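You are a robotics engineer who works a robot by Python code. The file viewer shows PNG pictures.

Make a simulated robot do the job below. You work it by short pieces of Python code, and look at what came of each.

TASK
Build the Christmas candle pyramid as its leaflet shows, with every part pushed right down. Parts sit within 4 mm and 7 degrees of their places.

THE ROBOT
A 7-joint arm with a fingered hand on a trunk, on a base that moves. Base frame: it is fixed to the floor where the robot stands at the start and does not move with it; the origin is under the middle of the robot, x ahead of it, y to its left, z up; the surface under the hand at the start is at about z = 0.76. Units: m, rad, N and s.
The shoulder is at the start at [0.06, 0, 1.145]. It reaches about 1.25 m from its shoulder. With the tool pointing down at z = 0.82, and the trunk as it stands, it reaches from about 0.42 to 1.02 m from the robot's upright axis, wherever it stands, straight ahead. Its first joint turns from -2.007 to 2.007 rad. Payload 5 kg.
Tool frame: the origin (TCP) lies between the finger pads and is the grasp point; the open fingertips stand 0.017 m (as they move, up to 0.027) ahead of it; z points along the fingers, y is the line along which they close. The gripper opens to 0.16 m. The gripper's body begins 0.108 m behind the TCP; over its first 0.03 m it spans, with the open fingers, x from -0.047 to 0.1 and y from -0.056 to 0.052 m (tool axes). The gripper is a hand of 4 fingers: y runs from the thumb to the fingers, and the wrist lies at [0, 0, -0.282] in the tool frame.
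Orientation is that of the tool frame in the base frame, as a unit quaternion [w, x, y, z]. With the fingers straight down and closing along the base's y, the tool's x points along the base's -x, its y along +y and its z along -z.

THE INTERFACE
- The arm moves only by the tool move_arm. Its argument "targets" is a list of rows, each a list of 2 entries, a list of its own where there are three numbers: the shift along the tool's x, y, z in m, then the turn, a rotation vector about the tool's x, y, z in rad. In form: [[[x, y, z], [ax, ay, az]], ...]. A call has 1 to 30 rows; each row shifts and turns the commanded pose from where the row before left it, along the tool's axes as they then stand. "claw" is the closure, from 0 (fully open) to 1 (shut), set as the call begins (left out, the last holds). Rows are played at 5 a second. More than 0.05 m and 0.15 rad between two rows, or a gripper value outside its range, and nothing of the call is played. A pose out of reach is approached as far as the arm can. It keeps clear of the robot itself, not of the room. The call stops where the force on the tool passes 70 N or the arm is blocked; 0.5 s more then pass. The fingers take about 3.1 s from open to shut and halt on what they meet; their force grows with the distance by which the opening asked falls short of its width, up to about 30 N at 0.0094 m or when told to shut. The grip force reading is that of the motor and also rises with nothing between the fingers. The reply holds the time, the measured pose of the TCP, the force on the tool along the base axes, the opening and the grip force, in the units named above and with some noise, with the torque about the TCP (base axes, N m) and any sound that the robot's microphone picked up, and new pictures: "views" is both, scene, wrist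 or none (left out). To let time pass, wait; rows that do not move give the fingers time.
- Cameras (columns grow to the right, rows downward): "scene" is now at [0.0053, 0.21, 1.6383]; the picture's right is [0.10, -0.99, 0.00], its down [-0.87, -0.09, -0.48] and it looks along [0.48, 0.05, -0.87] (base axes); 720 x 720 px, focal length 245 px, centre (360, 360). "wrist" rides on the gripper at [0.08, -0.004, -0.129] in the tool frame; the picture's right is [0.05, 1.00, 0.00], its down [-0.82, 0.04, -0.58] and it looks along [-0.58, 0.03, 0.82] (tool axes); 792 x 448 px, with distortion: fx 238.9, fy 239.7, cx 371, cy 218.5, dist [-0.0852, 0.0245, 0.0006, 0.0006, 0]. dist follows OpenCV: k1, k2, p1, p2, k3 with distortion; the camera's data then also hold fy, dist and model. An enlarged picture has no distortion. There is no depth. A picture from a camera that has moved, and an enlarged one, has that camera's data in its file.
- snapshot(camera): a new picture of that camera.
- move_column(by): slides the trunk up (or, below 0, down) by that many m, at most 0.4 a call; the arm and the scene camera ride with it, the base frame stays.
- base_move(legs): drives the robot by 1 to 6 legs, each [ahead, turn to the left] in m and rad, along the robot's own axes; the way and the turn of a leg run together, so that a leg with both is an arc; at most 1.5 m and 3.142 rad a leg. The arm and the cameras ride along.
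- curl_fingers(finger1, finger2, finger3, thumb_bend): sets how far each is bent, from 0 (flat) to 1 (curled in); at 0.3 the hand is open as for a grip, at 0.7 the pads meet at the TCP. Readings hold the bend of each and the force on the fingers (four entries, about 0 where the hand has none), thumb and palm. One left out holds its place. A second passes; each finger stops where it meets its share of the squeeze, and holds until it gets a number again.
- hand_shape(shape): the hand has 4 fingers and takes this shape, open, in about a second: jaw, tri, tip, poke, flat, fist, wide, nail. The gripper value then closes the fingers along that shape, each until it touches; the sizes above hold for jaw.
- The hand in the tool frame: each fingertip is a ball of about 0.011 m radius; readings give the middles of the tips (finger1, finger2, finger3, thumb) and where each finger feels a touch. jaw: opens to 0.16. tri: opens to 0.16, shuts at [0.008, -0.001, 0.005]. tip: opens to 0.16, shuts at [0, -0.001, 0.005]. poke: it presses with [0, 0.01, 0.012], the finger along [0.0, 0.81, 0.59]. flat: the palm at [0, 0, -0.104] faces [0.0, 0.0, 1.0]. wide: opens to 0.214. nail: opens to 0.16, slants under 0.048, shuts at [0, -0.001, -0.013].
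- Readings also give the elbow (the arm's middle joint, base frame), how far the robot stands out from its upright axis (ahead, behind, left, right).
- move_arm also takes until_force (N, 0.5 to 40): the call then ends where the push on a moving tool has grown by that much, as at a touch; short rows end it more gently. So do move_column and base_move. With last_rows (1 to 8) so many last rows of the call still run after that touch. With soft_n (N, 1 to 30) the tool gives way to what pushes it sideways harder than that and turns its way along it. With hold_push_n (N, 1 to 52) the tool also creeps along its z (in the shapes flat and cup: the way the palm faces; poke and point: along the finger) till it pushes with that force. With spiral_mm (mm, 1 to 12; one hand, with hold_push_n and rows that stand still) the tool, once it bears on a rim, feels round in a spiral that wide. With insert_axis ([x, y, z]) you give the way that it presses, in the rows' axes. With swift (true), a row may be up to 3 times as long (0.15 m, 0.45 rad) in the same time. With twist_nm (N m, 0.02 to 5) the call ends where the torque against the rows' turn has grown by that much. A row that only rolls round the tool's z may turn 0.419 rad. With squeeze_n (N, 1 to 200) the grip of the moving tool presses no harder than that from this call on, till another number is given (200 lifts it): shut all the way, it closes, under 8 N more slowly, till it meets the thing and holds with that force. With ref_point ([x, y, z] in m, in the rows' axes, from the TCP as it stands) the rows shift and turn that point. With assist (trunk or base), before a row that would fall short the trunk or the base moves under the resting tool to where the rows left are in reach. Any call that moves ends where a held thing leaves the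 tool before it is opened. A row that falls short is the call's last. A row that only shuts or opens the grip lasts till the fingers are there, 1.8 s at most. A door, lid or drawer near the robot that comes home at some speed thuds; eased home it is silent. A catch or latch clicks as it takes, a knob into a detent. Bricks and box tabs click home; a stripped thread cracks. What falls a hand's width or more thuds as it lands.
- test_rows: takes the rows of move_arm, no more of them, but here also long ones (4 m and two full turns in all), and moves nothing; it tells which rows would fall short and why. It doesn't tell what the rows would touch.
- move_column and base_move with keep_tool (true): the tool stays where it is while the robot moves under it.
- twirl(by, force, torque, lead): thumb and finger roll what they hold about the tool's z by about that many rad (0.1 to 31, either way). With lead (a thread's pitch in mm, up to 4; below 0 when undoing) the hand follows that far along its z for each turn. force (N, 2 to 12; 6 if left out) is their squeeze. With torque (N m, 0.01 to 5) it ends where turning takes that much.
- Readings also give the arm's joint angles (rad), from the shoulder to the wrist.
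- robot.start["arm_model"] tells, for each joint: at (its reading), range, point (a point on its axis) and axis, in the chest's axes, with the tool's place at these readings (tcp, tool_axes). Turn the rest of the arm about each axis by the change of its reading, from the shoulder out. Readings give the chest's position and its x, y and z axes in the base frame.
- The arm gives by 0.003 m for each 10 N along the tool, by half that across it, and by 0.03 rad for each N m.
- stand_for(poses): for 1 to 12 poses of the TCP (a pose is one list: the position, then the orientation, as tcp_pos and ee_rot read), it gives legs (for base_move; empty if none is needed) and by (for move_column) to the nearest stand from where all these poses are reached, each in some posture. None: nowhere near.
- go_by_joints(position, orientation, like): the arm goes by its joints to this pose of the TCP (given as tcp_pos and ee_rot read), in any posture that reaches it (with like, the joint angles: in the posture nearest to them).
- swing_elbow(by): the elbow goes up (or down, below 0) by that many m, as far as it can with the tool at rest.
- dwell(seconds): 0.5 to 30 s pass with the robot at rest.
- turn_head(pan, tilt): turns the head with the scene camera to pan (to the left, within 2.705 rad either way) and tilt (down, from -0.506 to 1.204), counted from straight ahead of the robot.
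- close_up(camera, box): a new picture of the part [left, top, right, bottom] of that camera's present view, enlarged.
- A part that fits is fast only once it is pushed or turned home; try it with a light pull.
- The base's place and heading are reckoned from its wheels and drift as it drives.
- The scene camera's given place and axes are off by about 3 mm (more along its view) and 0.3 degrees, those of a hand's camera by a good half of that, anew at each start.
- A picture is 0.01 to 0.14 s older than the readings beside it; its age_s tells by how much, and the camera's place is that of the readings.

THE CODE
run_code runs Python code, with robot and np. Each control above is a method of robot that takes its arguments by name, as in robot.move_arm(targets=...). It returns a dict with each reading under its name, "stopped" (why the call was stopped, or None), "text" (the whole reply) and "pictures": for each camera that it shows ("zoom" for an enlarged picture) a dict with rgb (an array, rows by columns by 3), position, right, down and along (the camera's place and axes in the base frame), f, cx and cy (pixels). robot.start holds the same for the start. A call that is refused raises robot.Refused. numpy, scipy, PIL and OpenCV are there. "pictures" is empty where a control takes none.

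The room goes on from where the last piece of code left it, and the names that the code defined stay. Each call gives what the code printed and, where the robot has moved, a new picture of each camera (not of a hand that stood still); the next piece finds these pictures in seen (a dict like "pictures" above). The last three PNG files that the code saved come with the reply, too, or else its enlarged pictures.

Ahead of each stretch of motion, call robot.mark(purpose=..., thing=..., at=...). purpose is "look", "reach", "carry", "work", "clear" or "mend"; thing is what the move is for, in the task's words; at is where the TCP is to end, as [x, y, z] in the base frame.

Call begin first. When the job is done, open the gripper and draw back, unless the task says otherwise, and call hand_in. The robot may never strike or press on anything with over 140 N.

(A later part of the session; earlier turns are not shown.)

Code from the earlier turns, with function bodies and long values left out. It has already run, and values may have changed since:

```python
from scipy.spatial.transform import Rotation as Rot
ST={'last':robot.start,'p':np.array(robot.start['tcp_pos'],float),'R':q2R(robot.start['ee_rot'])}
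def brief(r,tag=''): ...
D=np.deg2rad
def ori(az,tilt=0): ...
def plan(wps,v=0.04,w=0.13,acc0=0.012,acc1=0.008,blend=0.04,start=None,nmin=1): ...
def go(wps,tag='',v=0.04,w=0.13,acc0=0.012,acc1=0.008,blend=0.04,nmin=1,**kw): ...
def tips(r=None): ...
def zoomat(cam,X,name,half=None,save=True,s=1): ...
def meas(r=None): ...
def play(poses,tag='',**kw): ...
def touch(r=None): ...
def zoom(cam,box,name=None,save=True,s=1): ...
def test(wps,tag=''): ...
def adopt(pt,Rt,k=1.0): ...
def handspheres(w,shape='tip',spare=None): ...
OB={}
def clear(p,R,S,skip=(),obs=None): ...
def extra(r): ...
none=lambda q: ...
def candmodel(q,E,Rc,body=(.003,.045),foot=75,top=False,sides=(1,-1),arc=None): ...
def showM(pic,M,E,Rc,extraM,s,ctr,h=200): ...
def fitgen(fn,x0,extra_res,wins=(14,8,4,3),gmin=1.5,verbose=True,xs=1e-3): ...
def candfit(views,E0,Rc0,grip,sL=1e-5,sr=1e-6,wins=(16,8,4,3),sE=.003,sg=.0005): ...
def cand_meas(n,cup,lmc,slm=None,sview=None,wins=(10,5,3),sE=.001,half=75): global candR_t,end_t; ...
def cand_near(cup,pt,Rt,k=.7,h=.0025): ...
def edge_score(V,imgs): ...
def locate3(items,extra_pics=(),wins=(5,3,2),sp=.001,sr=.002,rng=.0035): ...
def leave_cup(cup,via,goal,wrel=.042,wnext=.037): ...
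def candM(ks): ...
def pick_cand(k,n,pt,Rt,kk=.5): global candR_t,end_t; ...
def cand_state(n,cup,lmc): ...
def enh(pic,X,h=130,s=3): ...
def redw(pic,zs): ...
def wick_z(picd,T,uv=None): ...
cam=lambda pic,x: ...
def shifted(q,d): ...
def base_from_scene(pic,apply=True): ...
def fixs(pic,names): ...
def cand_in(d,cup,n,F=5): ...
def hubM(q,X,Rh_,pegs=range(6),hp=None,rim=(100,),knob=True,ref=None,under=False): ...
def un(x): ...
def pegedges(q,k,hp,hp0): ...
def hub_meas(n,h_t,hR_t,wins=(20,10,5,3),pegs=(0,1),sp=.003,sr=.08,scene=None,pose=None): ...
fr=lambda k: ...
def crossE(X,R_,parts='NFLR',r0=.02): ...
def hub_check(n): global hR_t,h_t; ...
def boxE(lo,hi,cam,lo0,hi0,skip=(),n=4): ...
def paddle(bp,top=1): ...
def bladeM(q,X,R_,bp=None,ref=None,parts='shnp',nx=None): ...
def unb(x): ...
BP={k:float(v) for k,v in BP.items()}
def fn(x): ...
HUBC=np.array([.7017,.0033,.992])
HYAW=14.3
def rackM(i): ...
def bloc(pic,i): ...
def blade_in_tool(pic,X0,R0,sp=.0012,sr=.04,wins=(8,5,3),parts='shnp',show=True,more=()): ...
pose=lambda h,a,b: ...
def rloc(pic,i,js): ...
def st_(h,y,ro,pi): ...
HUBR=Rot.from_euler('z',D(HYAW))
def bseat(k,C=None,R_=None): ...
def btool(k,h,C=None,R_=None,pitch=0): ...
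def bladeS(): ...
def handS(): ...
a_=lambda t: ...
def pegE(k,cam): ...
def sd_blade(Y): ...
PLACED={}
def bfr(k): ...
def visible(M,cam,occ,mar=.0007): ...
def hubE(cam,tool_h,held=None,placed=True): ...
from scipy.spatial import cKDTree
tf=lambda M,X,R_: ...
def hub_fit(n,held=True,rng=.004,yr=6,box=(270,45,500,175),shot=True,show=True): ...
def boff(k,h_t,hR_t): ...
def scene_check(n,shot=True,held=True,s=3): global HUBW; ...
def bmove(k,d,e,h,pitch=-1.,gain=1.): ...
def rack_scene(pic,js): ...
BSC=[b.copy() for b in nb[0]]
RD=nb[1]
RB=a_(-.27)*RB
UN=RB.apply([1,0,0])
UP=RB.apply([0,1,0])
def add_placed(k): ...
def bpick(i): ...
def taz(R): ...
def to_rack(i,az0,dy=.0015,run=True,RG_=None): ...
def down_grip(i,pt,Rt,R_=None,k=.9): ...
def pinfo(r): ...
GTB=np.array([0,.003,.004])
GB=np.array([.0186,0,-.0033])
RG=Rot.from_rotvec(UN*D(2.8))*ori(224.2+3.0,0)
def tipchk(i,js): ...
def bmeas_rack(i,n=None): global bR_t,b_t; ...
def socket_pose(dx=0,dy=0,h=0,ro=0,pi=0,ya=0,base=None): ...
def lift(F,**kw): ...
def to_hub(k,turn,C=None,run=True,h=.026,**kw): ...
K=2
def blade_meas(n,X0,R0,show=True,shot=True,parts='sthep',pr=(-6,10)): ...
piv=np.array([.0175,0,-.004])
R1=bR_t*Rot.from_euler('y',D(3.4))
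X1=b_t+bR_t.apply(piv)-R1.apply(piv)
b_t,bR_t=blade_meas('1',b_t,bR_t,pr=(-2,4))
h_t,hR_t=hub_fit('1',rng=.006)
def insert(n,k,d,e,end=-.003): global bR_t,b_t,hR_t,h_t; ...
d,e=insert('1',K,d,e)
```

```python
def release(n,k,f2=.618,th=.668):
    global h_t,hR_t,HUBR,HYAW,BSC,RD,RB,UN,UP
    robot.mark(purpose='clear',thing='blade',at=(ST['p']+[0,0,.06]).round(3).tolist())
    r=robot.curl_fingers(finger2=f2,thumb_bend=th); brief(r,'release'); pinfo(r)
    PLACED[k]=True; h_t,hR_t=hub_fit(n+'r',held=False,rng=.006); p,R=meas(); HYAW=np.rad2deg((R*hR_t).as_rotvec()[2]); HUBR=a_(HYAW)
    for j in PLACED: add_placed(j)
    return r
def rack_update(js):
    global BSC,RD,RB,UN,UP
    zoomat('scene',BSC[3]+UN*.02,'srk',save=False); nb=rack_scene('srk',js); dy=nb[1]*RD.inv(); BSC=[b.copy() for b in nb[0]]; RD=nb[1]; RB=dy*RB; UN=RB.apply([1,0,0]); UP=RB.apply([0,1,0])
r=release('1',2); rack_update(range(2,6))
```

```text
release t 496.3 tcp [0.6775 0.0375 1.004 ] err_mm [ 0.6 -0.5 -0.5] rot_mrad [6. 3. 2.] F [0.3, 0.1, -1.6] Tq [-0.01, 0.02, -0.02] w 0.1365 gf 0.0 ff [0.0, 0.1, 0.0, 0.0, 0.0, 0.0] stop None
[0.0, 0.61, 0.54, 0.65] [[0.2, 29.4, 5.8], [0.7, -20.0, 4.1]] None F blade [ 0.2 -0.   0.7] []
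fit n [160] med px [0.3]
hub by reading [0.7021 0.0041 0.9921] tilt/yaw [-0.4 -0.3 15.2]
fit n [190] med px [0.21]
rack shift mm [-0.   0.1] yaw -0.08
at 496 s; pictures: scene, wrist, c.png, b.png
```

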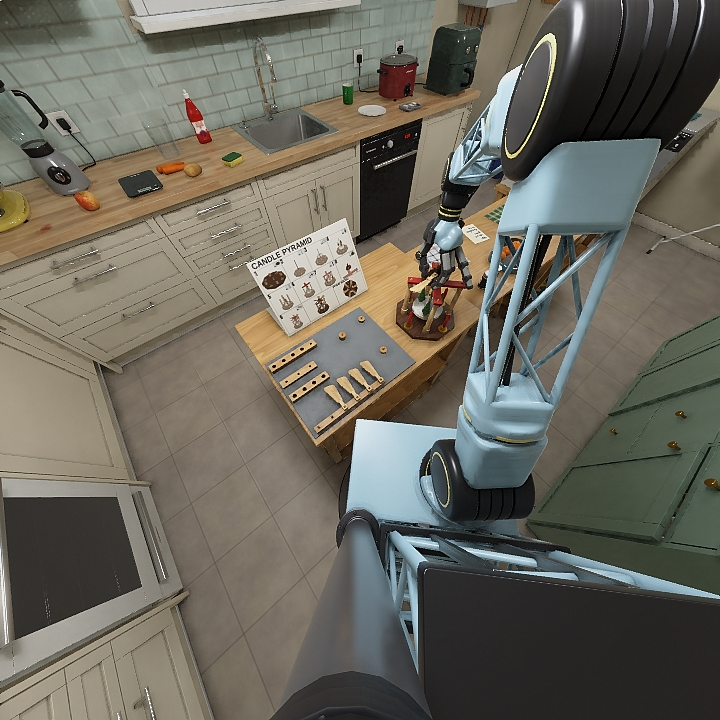

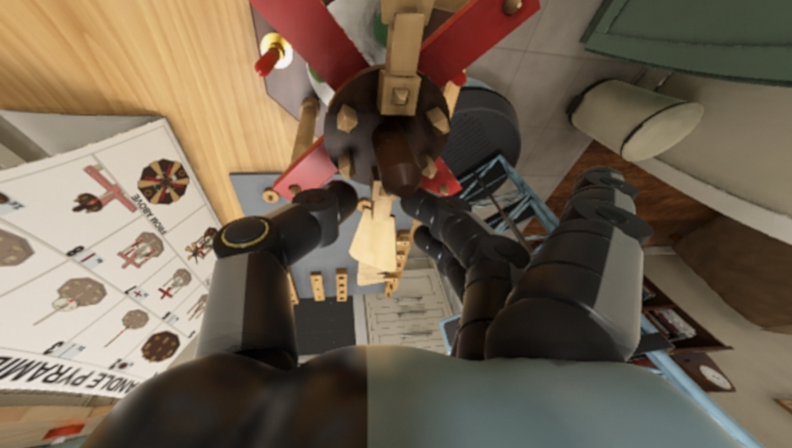

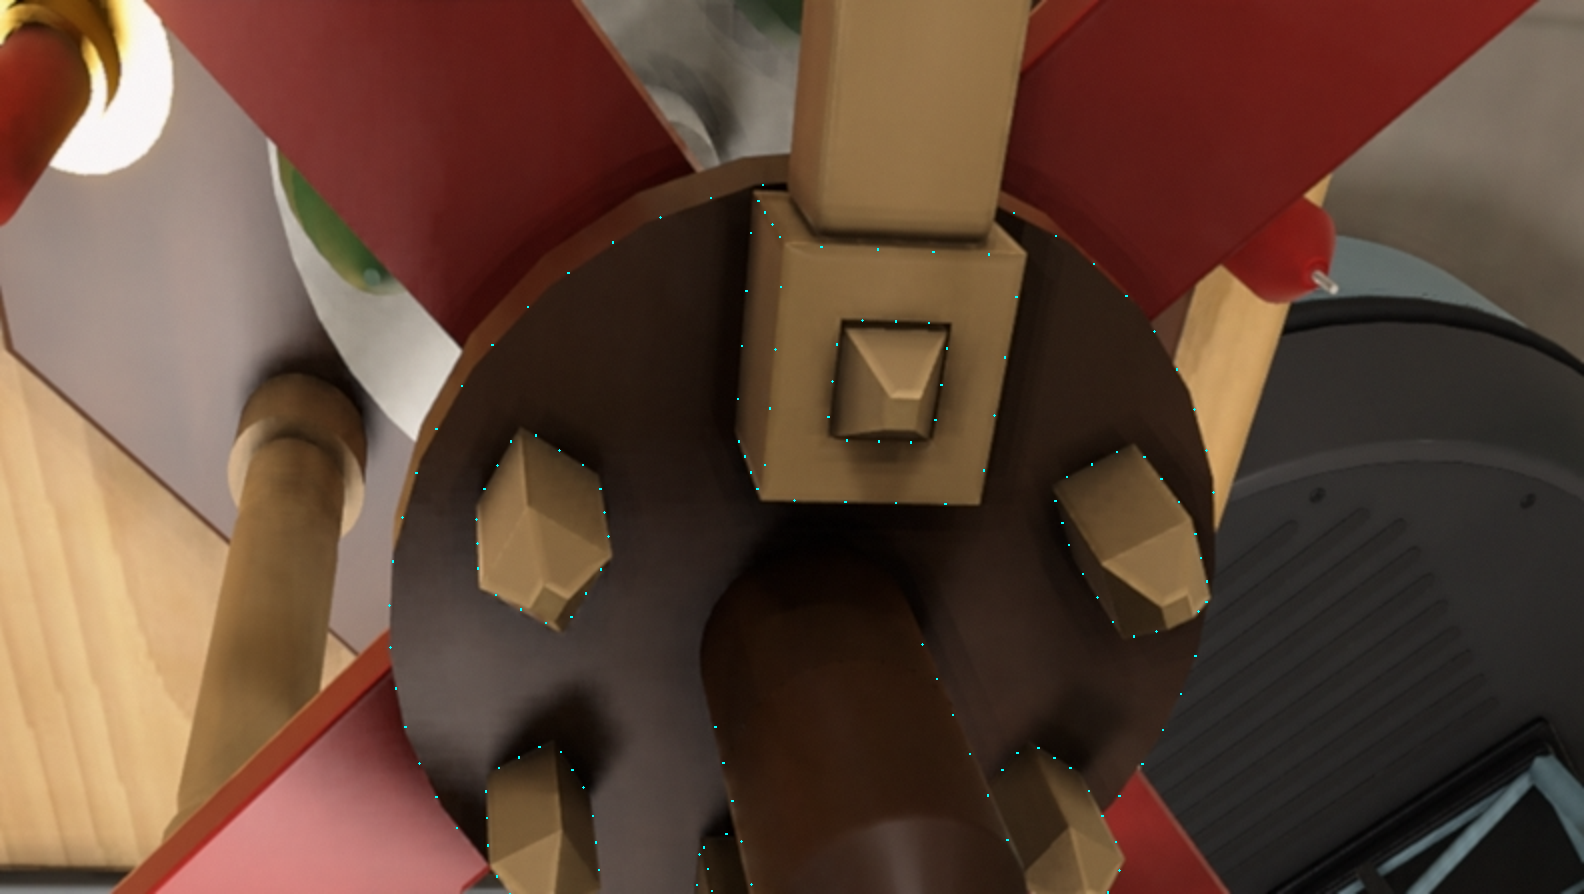

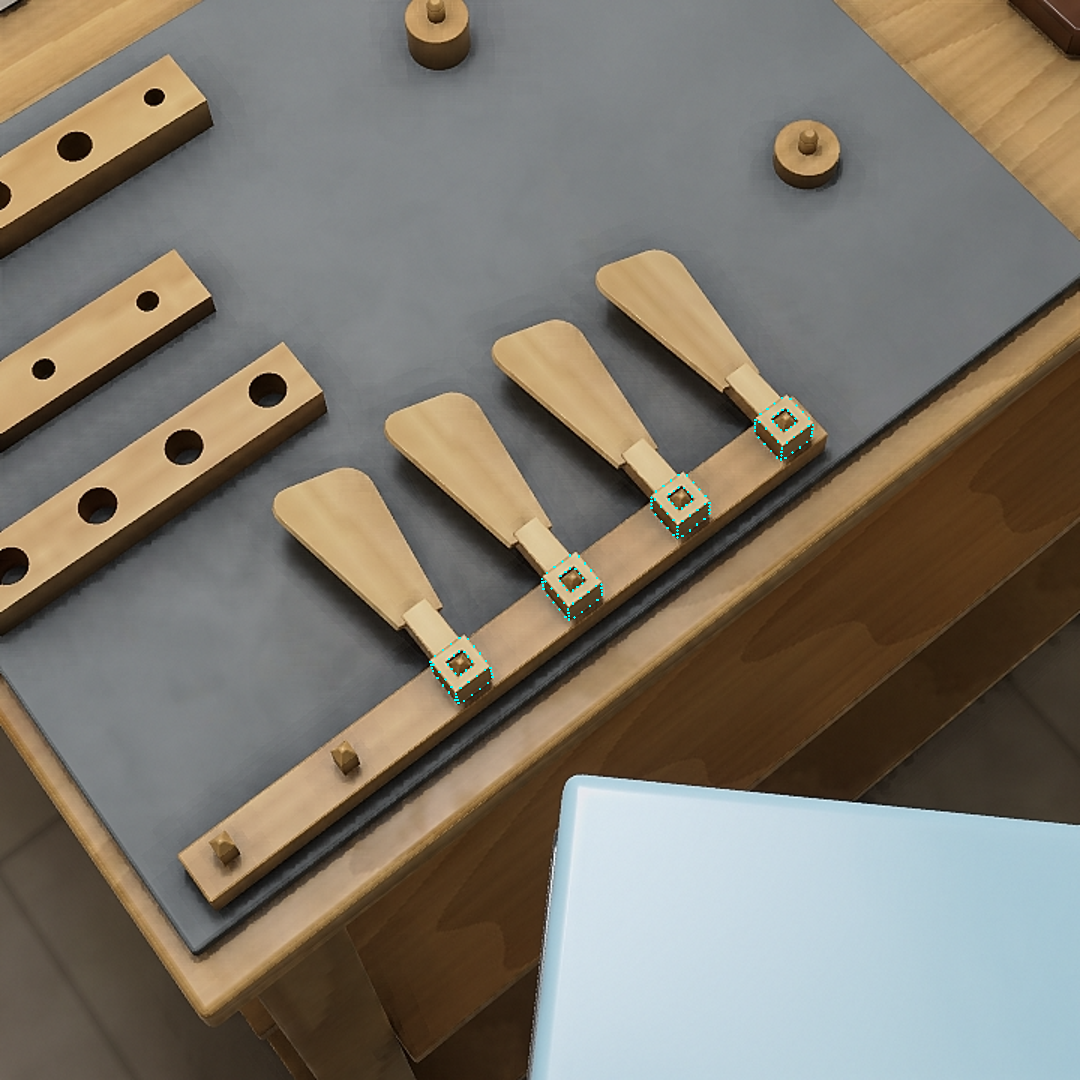

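```python
def openS():
    A=handspheres(.029,'tip','open'); A[:,1]+=np.clip((A[:,2]+.11)/.11,0,1)*.006*(np.abs(A[:,0])<.02); A=A[~((A[:,0]<-.024)&(A[:,2]>-.1)&(A[:,1]>0))]
    B=handspheres(.066,'jaw'); return np.vstack([A,B[(B[:,0]<-.024)&(B[:,2]>-.1)&(B[:,1]>0)]])
def to_rack(i,az0,dy=.001,run=True,R_=None,sq=18):
    R_=R_ or RG; g=BSC[i]+RD.apply(GB)-R_.apply(GTB); p0=ST['p']; R0=ST['R']; ty=R0.apply([0,1,0]); ty[2]=0; turn=227-az0
    az=lambda f:ori(az0+turn*f,0); big=abs(turn)>170
    m1=p0*.72+g*.28; m2=p0*.35+g*.65+UN*.02; m3=g+UN*.012
    wps=[(p0+ty*dy+[0,0,.035],R0),([*(p0[:2]*.95+g[:2]*.05),1.072],az(.05)),([*m1[:2],1.065],az(.36)),([*m2[:2],.96],az(.74)),([*m3[:2],.85],R_),(g+[0,0,.03],R_),(g+[0,0,.007],R_)]
    ps=plan(wps,v=.045,w=.22 if big else .145,acc0=.01,acc1=.006,blend=.025); S=openS()
    print(len(ps),[(k,round(d*1000),n) for k,(d,n) in enumerate(clear(p,R,S) for p,R in ps) if d<.012])
    if test(wps+[(g,R_)]) and run:
        robot.mark(purpose='reach',thing='blade',at=g.round(4).tolist())
        r=play(ps,'to b%d'%i,squeeze_n=sq,**(dict(swift=True) if big else {})); print(r['joint angles'],r['bend'])
        zoom('wrist',[200,80,560,284],'wb%d'%i,save=False); return bloc('wb%d'%i,i)
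GB=np.array([.0184,0,-.0038]); GTB=np.array([0,.003,.004]); RG=Rot.from_rotvec(UN*D(2.2))*ori(224.2+3.0,0)
print(taz(ST['R'])); res=to_rack(2,-45)
if res: pt,Rt=res
```

```text
-45.13143902224602
30 [(0, 4, 'pb2'), (1, 10, 'pb2'), (27, 6, 'blade2'), (28, -1, 'blade2'), (29, -2, 'blade2')]
 every row is in reach
to b2 t 502.8 tcp [0.2767 0.2963 0.8051] err_mm [-1.4  1.1 -0.1] rot_mrad [ 2.  1. -0.] F [-0.2, -0.2, -0.2] Tq [0.02, 0.03, -0.01] w 0.1365 gf 0.0 ff [0.0, 0.0, 0.0, 0.0, 0.0, 0.0] stop None
[-0.536, 0.454, 0.4, 2.548, -0.679, 0.209, -0.829] [0.0, 0.61, 0.54, 0.66]
fit n [169] med px [0.38]
true [0.2792 0.2957 0.8056] -reading [ 2.5 -0.6  0.5] -cmd [1.1 0.5 0.4] [-2. -3. -3.]
grip in blade [19.1 -0.4  3.6] want [18.4  0.  -3.8]
at 503 s; pictures: scene, wrist, a.png
```

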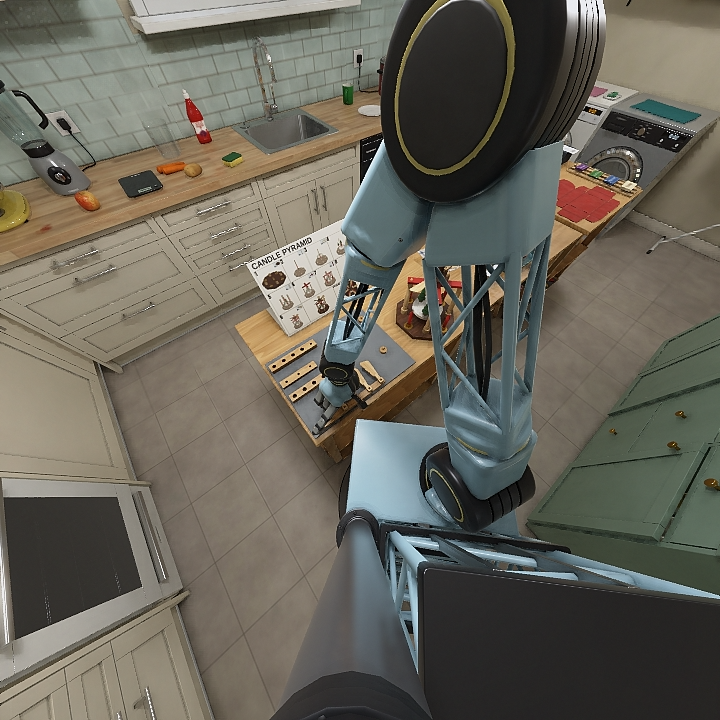

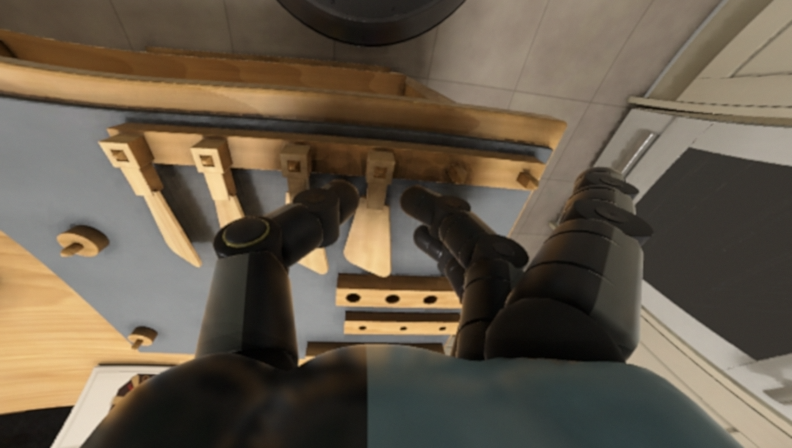

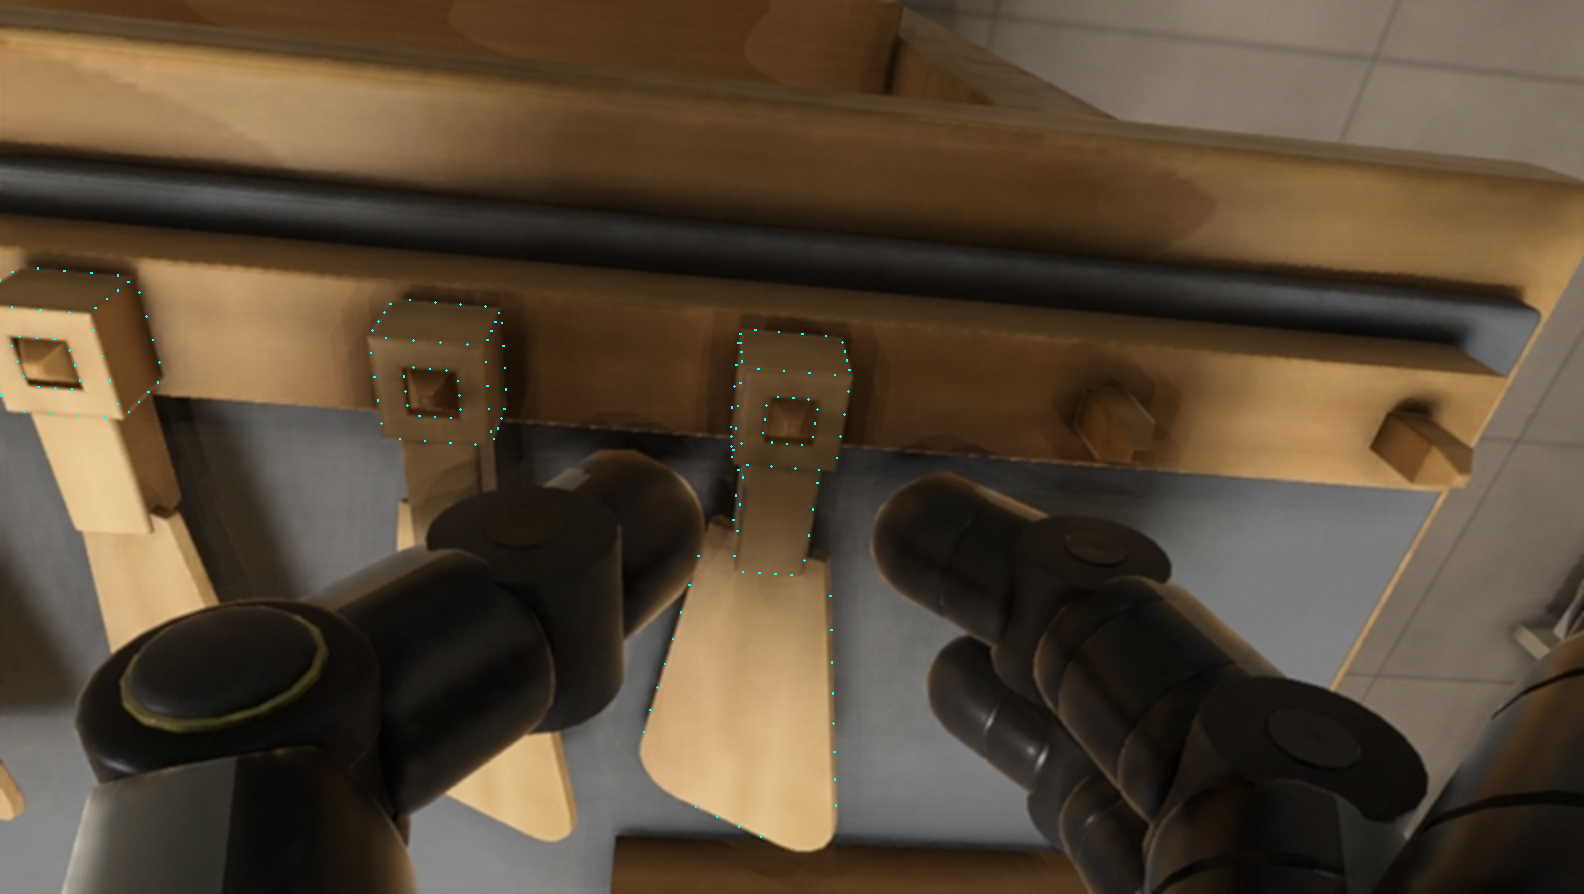

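```python
def down_grip(i,pt,Rt,k=.9):
    adopt(pt,Rt,k); g=bpick(i)
    r=go([(g+[0,0,.003],RG),(g,RG)],'down b%d'%i,v=.006,acc0=.004,acc1=.003,blend=.002,until_force=3); pinfo(r)
    return tipchk(i,[j for j in (i,i+1,i+2) if j<6])
pt,Rt=down_grip(2,pt,Rt)
```

```text
down b2 t 503.9 tcp [0.277  0.2953 0.7981] err_mm [-1.1  0.1 -0.1] rot_mrad [ 4.  0. -0.] F [0.4, 0.9, 0.5] Tq [-0.01, 0.04, -0.01] w 0.1364 gf 0.7 ff [0.0, 0.7, 0.1, 0.0, 0.3, 0.0] stop None
[0.0, 0.61, 0.54, 0.66] [[0.2, 29.4, 5.8], [0.7, -20.0, 4.1]]  [-, [0.0058, 0.0326, 0.0151], -, [0.0092, -0.0198, 0.0132]] F blade [0.9 0.4 0.5] []
fit n [129] med px [0.43]
true [0.2782 0.2947 0.7985] -reading [ 1.2 -0.6  0.4] -cmd [ 0.1 -0.5  0.3] [ 0. -3. -4.]
grip in rack [18.1 -0.4 -3.5] want [18.4  0.  -3.8]
finger [16.7 26.  -4.3] bar clearance 0.1
thumb [ 18.6 -23.4  -4.5] bar clearance -0.7
at 504 s; pictures: scene, wrist, 1038_zoom.png
```

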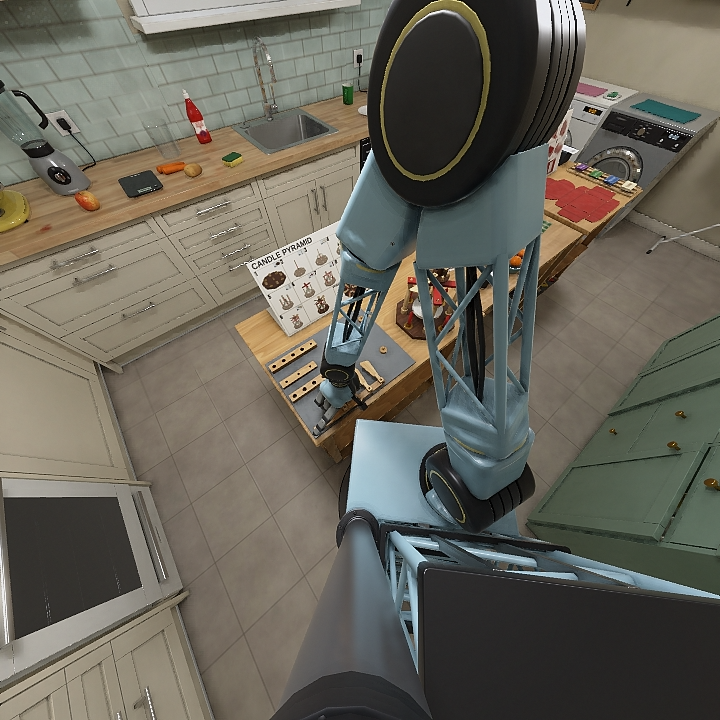

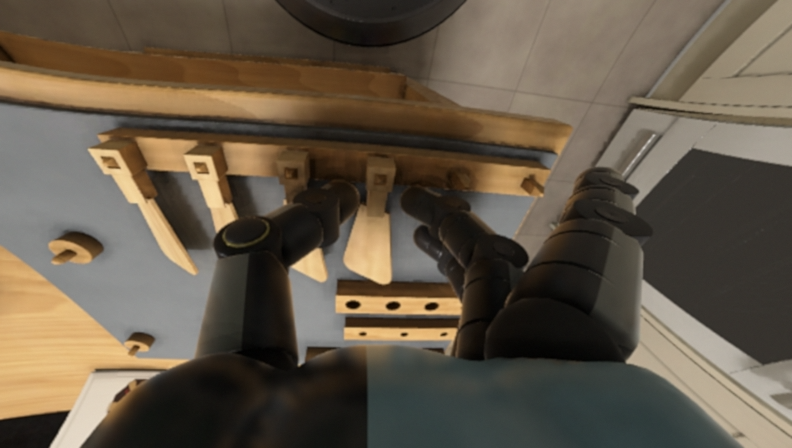

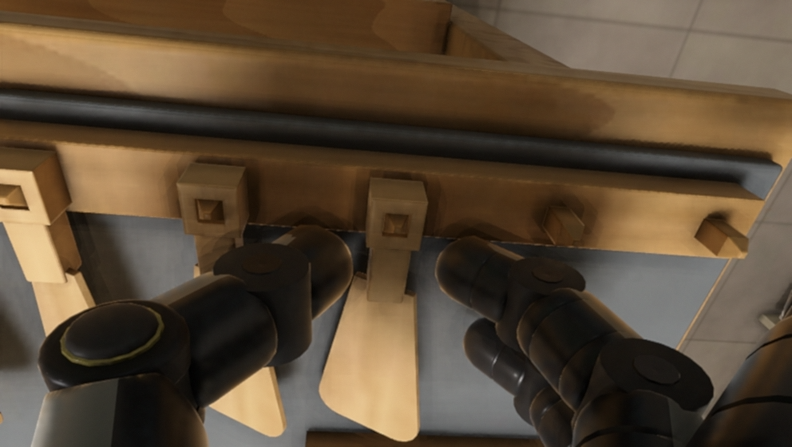

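```python
r=play([(ST['p']+UN*.0001+[0,0,.0008],ST['R'])],'trim'); pinfo(r)
if not touch() or r['finger forces'][1]<.25:
    r=robot.curl_fingers(finger2=.77,thumb_bend=.692); brief(r,'pinch b2'); pinfo(r)
    bmeas_rack(2)
```

```text
trim t 504.6 tcp [0.277  0.2954 0.7981] err_mm [-1.1  0.2 -0.1] rot_mrad [ 2.  1. -0.] F [0.3, 0.2, 1.4] Tq [-0.02, -0.03, 0.01] w 0.1364 gf 0.6 ff [0.0, 0.3, 0.0, 0.0, 0.2, 0.1] stop stopped in row 1: the held thing left the tool; the commanded pose is now the measured one
[0.0, 0.61, 0.54, 0.66] [[0.0, 27.9, 6.1], [0.7, -20.0, 4.1]] None F blade [ 0.4 -0.1  1.4] []
pinch b2 t 506.0 tcp [0.2769 0.2955 0.7983] err_mm [-1.2  0.3  0.1] rot_mrad [ 1. -1. -0.] F [-0.4, 0.8, 1.0] Tq [-0.03, -0.05, 0.03] w 0.1301 gf 6.5 ff [0.1, 6.8, 0.0, 0.1, 6.6, 0.1] stop None
[0.0, 0.68, 0.54, 0.7] [[-0.3, 17.1, 3.3], [0.2, -14.5, 4.6]]  [-, [-0.0014, 0.0088, 0.004], -, [-0.0011, -0.0063, 0.0079]] F blade [-0.   0.8  0.6] []
fit n [85, 71] med px [0.32, 0.47]
blade in tool [18.3  3.8 -1.2] roll,pitch,yaw [ 1.3  2.  -3. ]
 finger in blade [18.  14.2 -4.1] thumb [ 19.3 -17.4  -4.7] touch [None, array([19.6,  6. , -4.6]), None, array([20.3, -9.2, -8.1])]
blade world roll,pitch,yaw [ 3.4  2.  -0.2]
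at 506 s; pictures: scene, wrist, a.png
```

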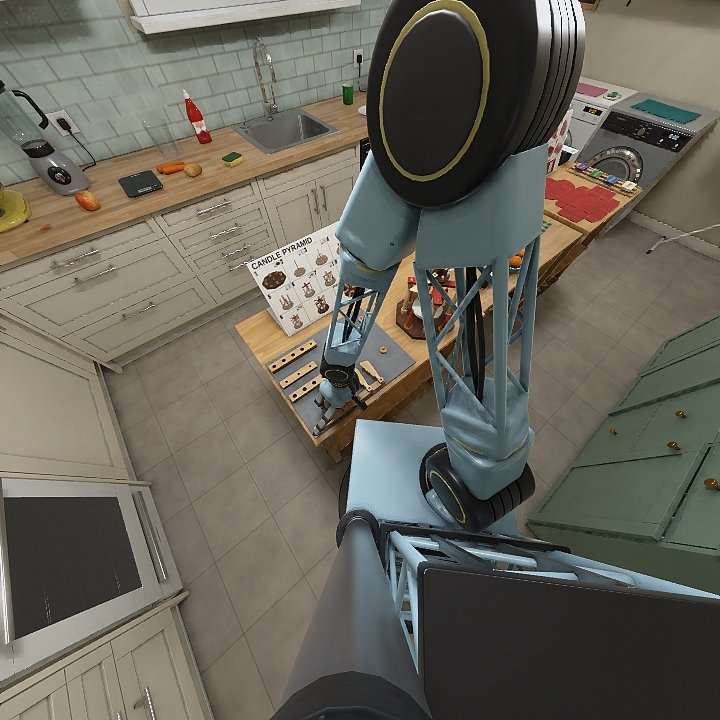

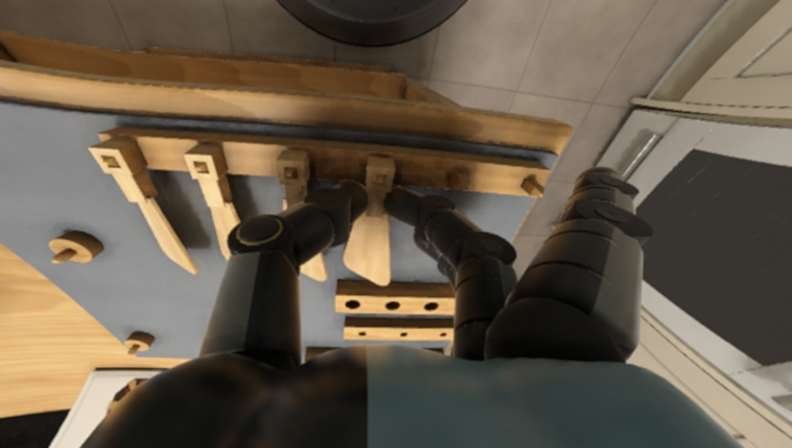

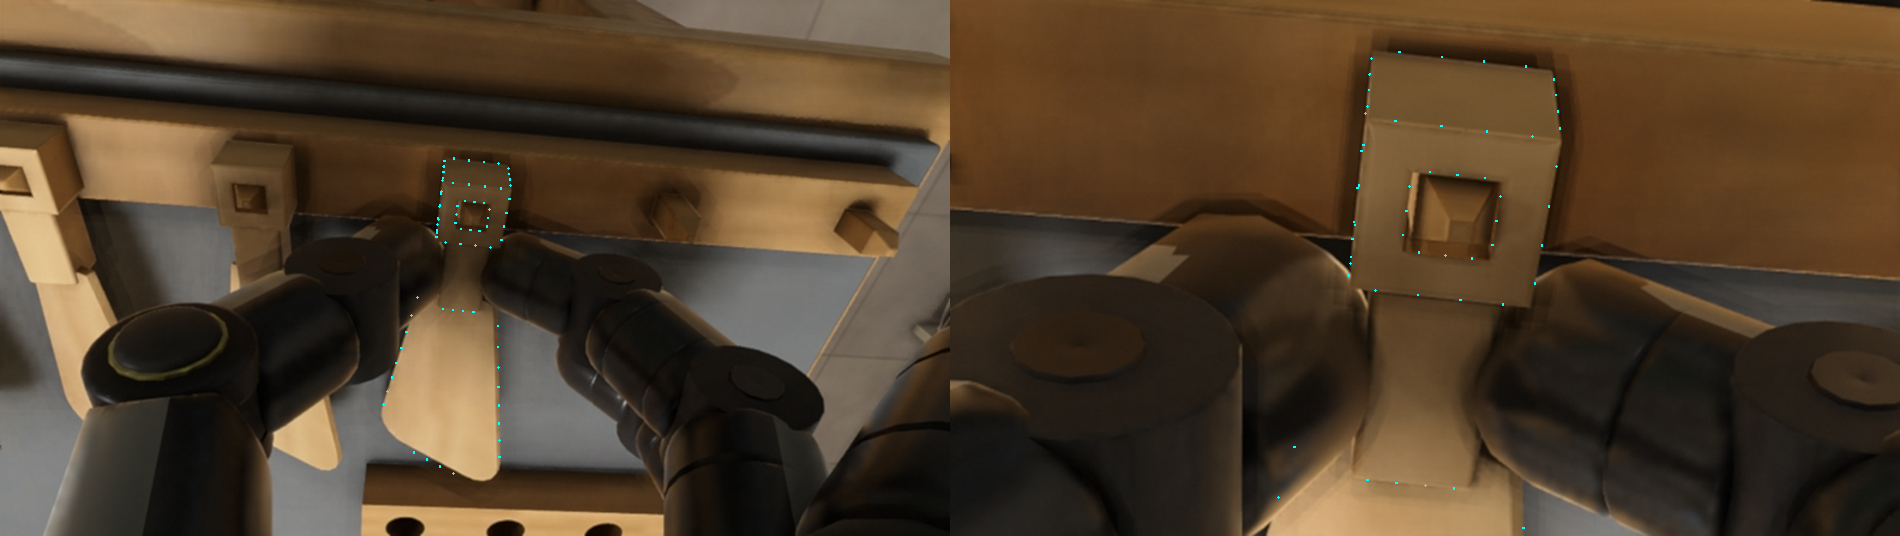

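```python
ST['p'],ST['R']=meas(); K=4
robot.mark(purpose='carry',thing='blade',at=btool(K,0)[0].round(4).tolist())
def lift(F,ro=0,pi=0,ya=0,uf=4):
    dx,dy=np.clip(F[:2]/1.6,-1.5,1.5)*.001
    r=play([socket_pose(dx*f,dy*f,h,ro*f,pi*f,ya*f) for h,f in((.0008,.6),(.0025,1),(.005,1),(.008,1),(.012,1),(.017,1),(.022,1),(.025,1))],'lift',until_force=uf); pinfo(r); return r
r=lift(np.array([0,.6,0]),ro=-2.8,pi=-1.0)
b_t,bR_t=blade_meas('2',b_t,bR_t,pr=(-4,6))
```

```text
lift t 508.0 tcp [0.277  0.2957 0.8244] err_mm [ 0.7 -0.2  0.6] rot_mrad [0. 4. 1.] F [0.4, 0.2, -1.2] Tq [-0.02, 0.01, 0.02] w 0.1302 gf 6.1 ff [0.0, 6.0, 0.1, 0.1, 5.7, 0.1] stop None
[0.0, 0.69, 0.54, 0.69] [[0.4, 16.3, 3.4], [0.2, -15.0, 4.1]]  [-, [-0.0006, 0.0085, 0.0036], -, [-0.0017, -0.0048, 0.0048]] F blade [ 0.4 -0.1 -1.2] []
fit n [73, 59] med px [0.36, 0.27]
blade in tool [18.   2.7 -1. ] roll,pitch,yaw [ 3.6  1.  -2.6]
 finger in blade [17.  14.2 -5. ] thumb [ 18.8 -17.   -3.8] touch [None, array([18.4,  6.5, -4.7]), None, array([20.2, -6.8, -5.1])]
at 508 s; pictures: scene, wrist, a.png
```

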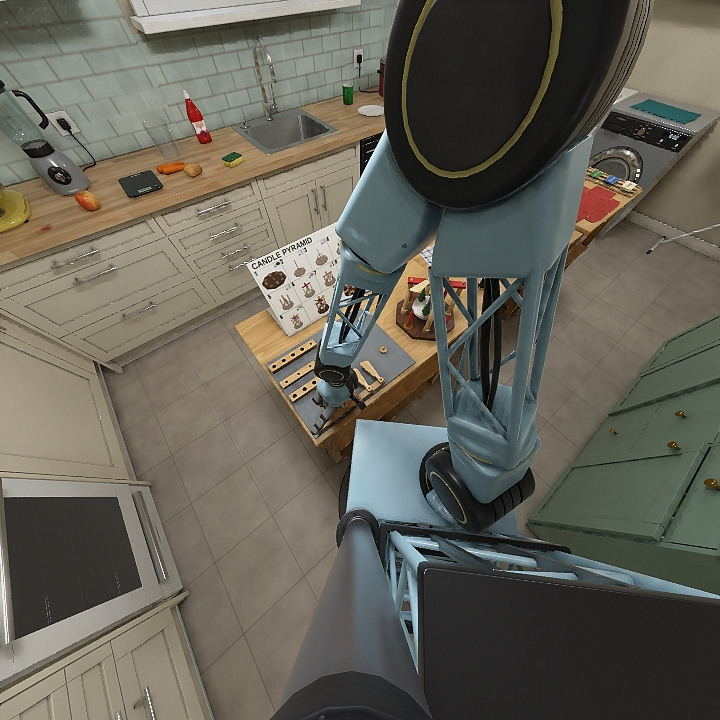

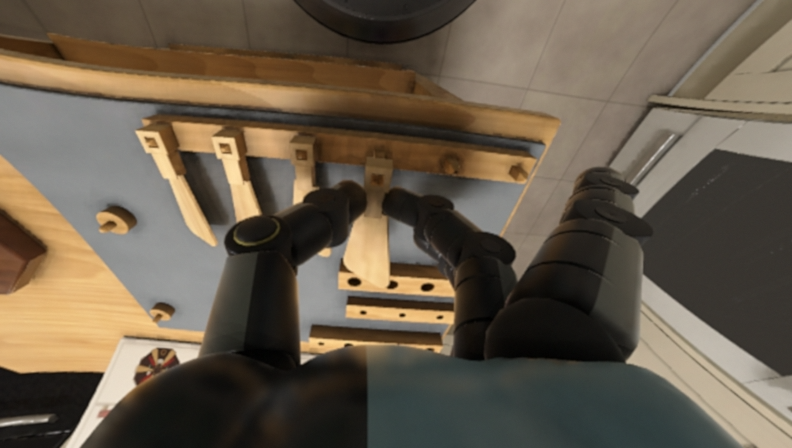

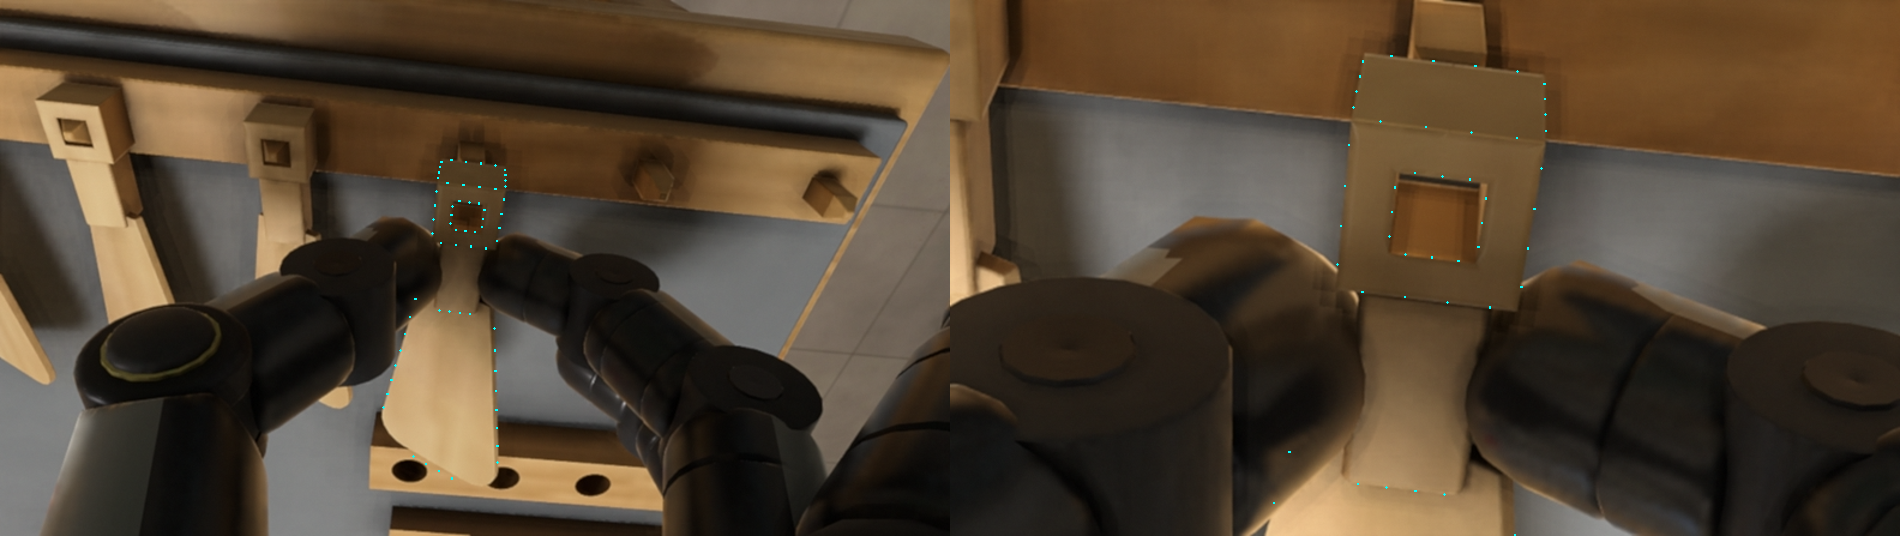

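```python
OB.pop('blade2'); r=to_hub(K,-149,HUBC+[-.0003,.0003,0])
if r:
    b_t,bR_t=blade_meas('2',b_t,bR_t); h_t,hR_t=hub_fit('2',rng=.006); d,e=boff(K,h_t,hR_t)
```

```text
25 0.0 [(22, 7, 'phub'), (23, 7, 'phub'), (24, 3, 'phub')]
 every row is in reach
carry t 513.4 tcp [ 0.6899 -0.0416  1.0295] err_mm [ 1.7 -1.9 -2.2] rot_mrad [ 5.  5. -1.] F [-0.3, -0.1, 0.4] Tq [0.01, 0.0, 0.01] w 0.1302 gf 5.8 ff [0.0, 5.9, 0.0, 0.1, 5.6, 0.1] stop None
[0.108, 0.426, 0.066, 1.74, -0.051, 1.051, 0.187]
[0.0, 0.69, 0.54, 0.69] [[0.4, 16.3, 3.4], [0.2, -15.0, 4.1]]  [-, [-0.0018, 0.0086, 0.0036], -, [-0.0018, -0.0054, 0.0035]] F blade [-0.3  0.1  0.4] []
fit n [80, 61] med px [0.14, 0.25]
blade in tool [17.9  2.6 -1. ] roll,pitch,yaw [ 3.9  1.6 -2.4]
 finger in blade [16.9 14.2 -4.9] thumb [ 18.6 -17.   -3.4] touch [None, array([19.5,  6.6, -4.5]), None, array([20.1, -7.3, -3.4])]
fit n [229] med px [0.55]
hub by reading [0.7033 0.0031 0.9922] tilt/yaw [-1.2 -0.5 15.3]
socket bottom from seat (radial,tang,up) [ 0.8  0.4 23.3] roll,pitch,yaw [-1.1  0.8  0.2]
at 513 s; pictures: scene, wrist, a.png, c.png
```

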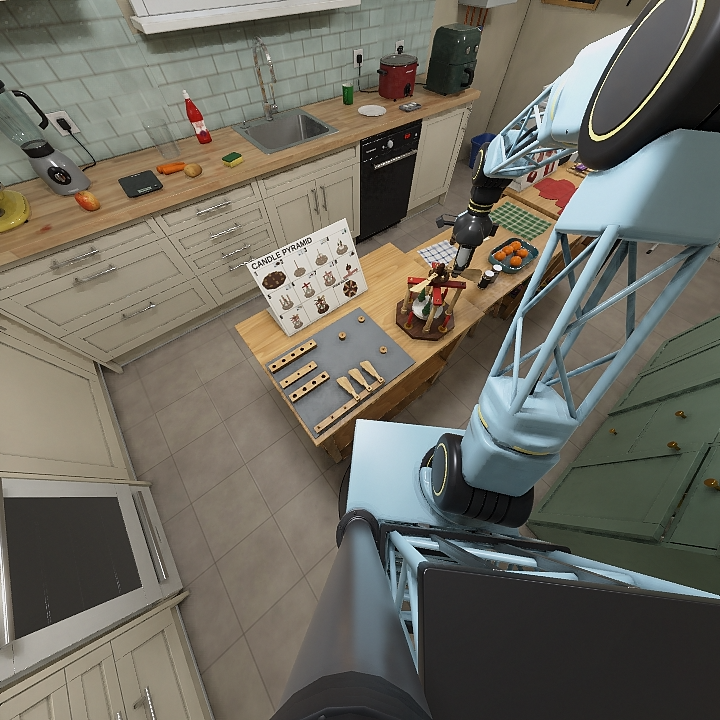

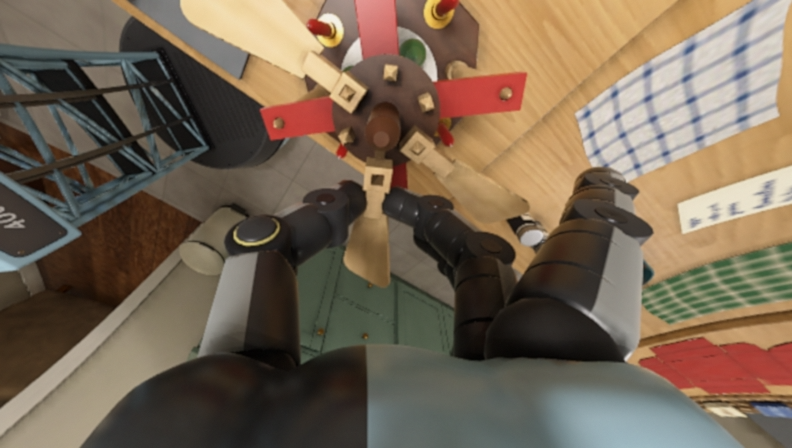

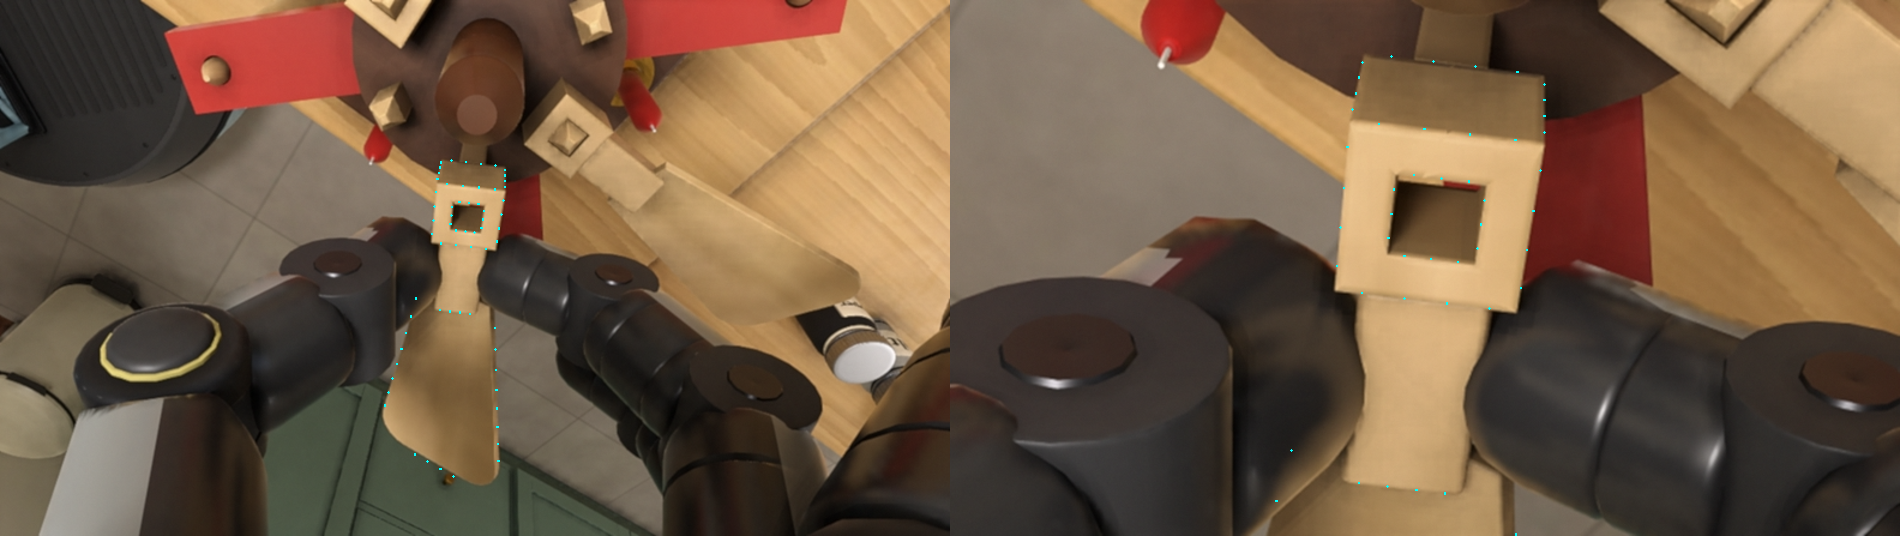

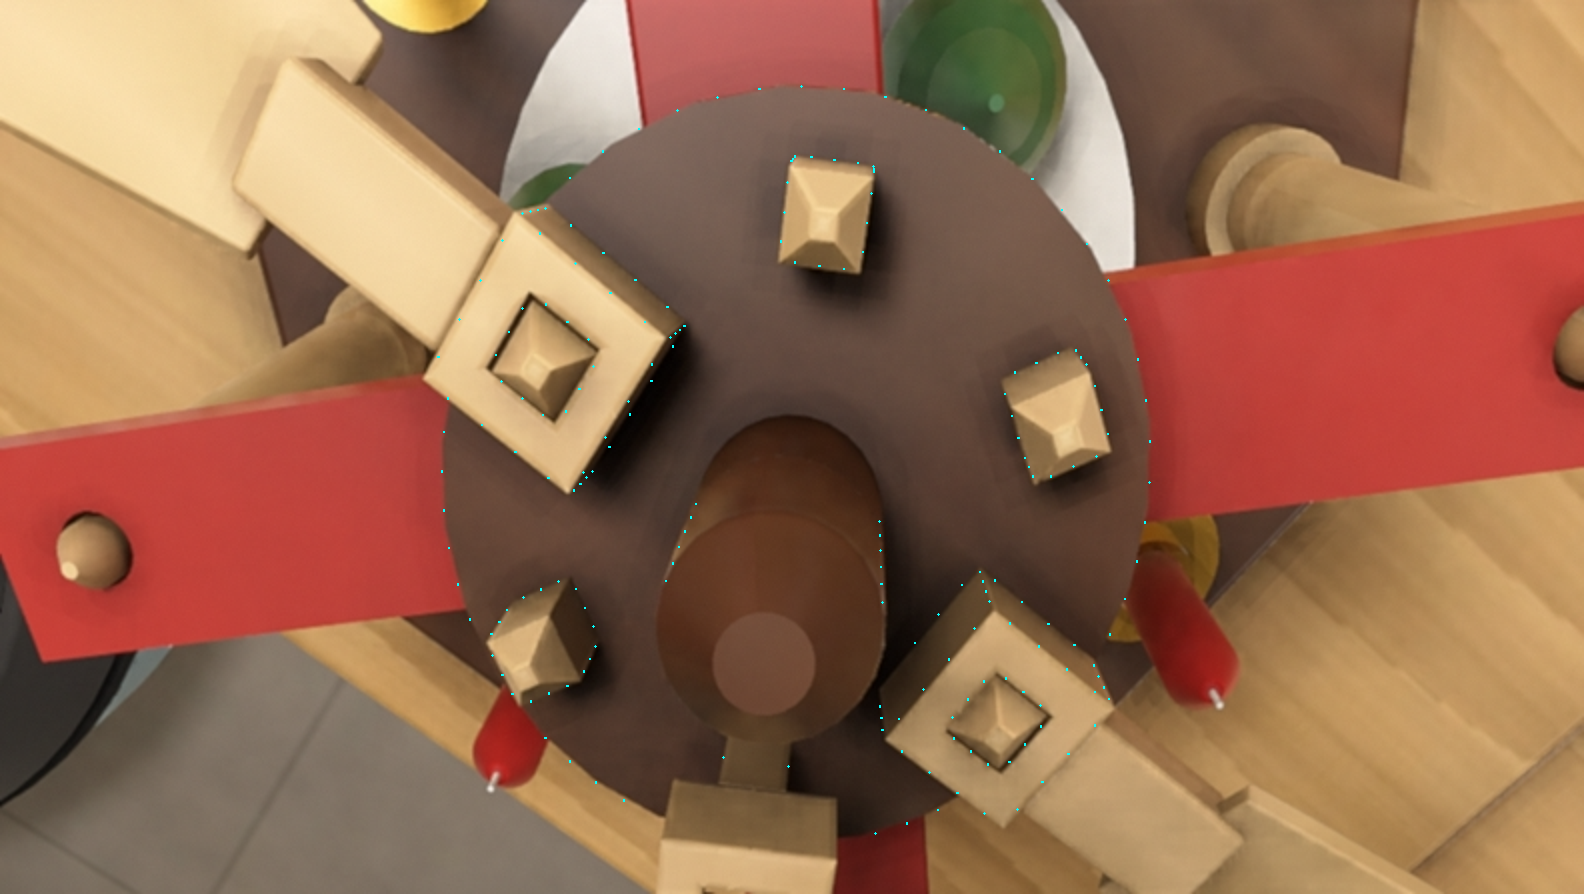

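```python
def seat_clear(k):
    S=handS().copy(); f2,th=tips(); S[:,1]+=np.clip((S[:,2]+.11)/.11,0,1)*((f2[1]+th[1])/2-.008)*(np.abs(S[:,0])<.02)
    p,R=btool(k,-.003,pitch=-1); X=p+R.apply(S[:,:3]); out={}
    for j in PLACED:
        Xb,Rb=bseat(j); Rb=Rb*Rot.from_euler('y',D(2.5)); dd=sd_blade(Rb.inv().apply(X-Xb))-S[:,3]; i=dd.argmin(); out[j]=(round(dd[i]*1000,1),np.round(S[i,:3]*1000).tolist())
    print('clearance to placed blades',out); return min(v[0] for v in out.values())
if seat_clear(K)>2: d,e=insert('2',K,d,e,end=-.0025)
```

```text
clearance to placed blades {5: (np.float64(1.6), [0.0, 32.0, -15.0]), 2: (np.float64(28.5), [0.0, -16.0, 4.0])}
at 513 s; pictures: none, as the robot has not moved
```

```python
def blade_pts():
    g_=lambda a,b,n:np.linspace(a,b,n); L=[]
    L+=[[x_,y_,z_] for x_ in g_(-.008,.008,9) for y_ in g_(-.008,.008,9) for z_ in g_(-.014,0,6)]+[[0,0,.005]]
    L+=[[x_,y_,z_] for x_ in g_(.008,.0297,12) for y_ in g_(-.006,.006,7) for z_ in g_(-.0125,-.0016,5)]
    cs,sn=np.cos(BP['ph']),np.sin(BP['ph'])
    L+=[[x_,u*w*cs-t*sn,BP['zp']+u*w*sn+t*cs] for x_ in g_(.026,.1,38) for w in [.011+(x_-.026)*.1875] for u in g_(-1,1,15) for t in (-.0012,.0012)]
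    return cKDTree(np.array(L))
BT=blade_pts()
def seat_clear(k,pose=None):
    out={}
    for nm,S in (('shut',handS().copy()),('open',openS())):
        if nm=='shut': f2,th=tips(); S[:,1]+=np.clip((S[:,2]+.11)/.11,0,1)*((f2[1]+th[1])/2-.008)*(np.abs(S[:,0])<.02)
        p,R=pose or btool(k,-.002,pitch=-1); X=p+R.apply(S[:,:3])
        for j in PLACED:
            Xb,Rb=bseat(j); Rb=Rb*Rot.from_euler('y',D(2.5)); dd=BT.query(Rb.inv().apply(X-Xb))[0]-S[:,3]; i=dd.argmin()
            if dd[i]<.02: out[nm,j]=(round(float(dd[i])*1000,1),np.round(S[i,:3]*1000).tolist())
    print('clearance to placed blades',out); return min([v[0] for v in out.values()]+[20])
if seat_clear(K)>1.5: d,e=insert('2',K,d,e,end=-.0025)
```

```text
clearance to placed blades {('shut', 5): (8.4, [0.0, 32.0, -15.0]), ('open', 5): (3.5, [0.0, 37.0, -7.0])}
onto peg t 515.9 tcp [ 0.6883 -0.0409  1.0067] err_mm [ 0.1 -2.  -0.6] rot_mrad [ 2. -2.  1.] F [-0.6, 0.0, 0.4] Tq [-0.03, 0.05, 0.02] w 0.1302 gf 6.0 ff [0.0, 5.8, 0.0, 0.0, 5.7, 0.0] stop None
[]  [-, [-0.0006, 0.0079, 0.003], -, [-0.001, -0.0052, 0.0043]]
fit n [71, 46] med px [0.24, 0.24]
blade in tool [17.7  2.5 -1.4] roll,pitch,yaw [ 3.9  3.  -2.2]
 finger in blade [16.9 14.2 -4.8] thumb [ 18.5 -17.   -3.4] touch [None, array([18.2,  5.9, -3.8]), None, array([19.3, -7.2, -4.2])]
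fit n [200] med px [0.48]
hub by reading [0.7019 0.0032 0.9929] tilt/yaw [-1.  -0.2 15. ]
socket bottom from seat (radial,tang,up) [-0.   0.2 -0.9] roll,pitch,yaw [0.7 0.2 0.5]
fit n [176] med px [0.26]
scene shift px [-0.  -0.7]
fit n [27] med px [0.25]
socket off by px [-0.5 -0.4] mm/px 0.63
at 516 s; pictures: scene, wrist, a.png, c.png, d.png
```

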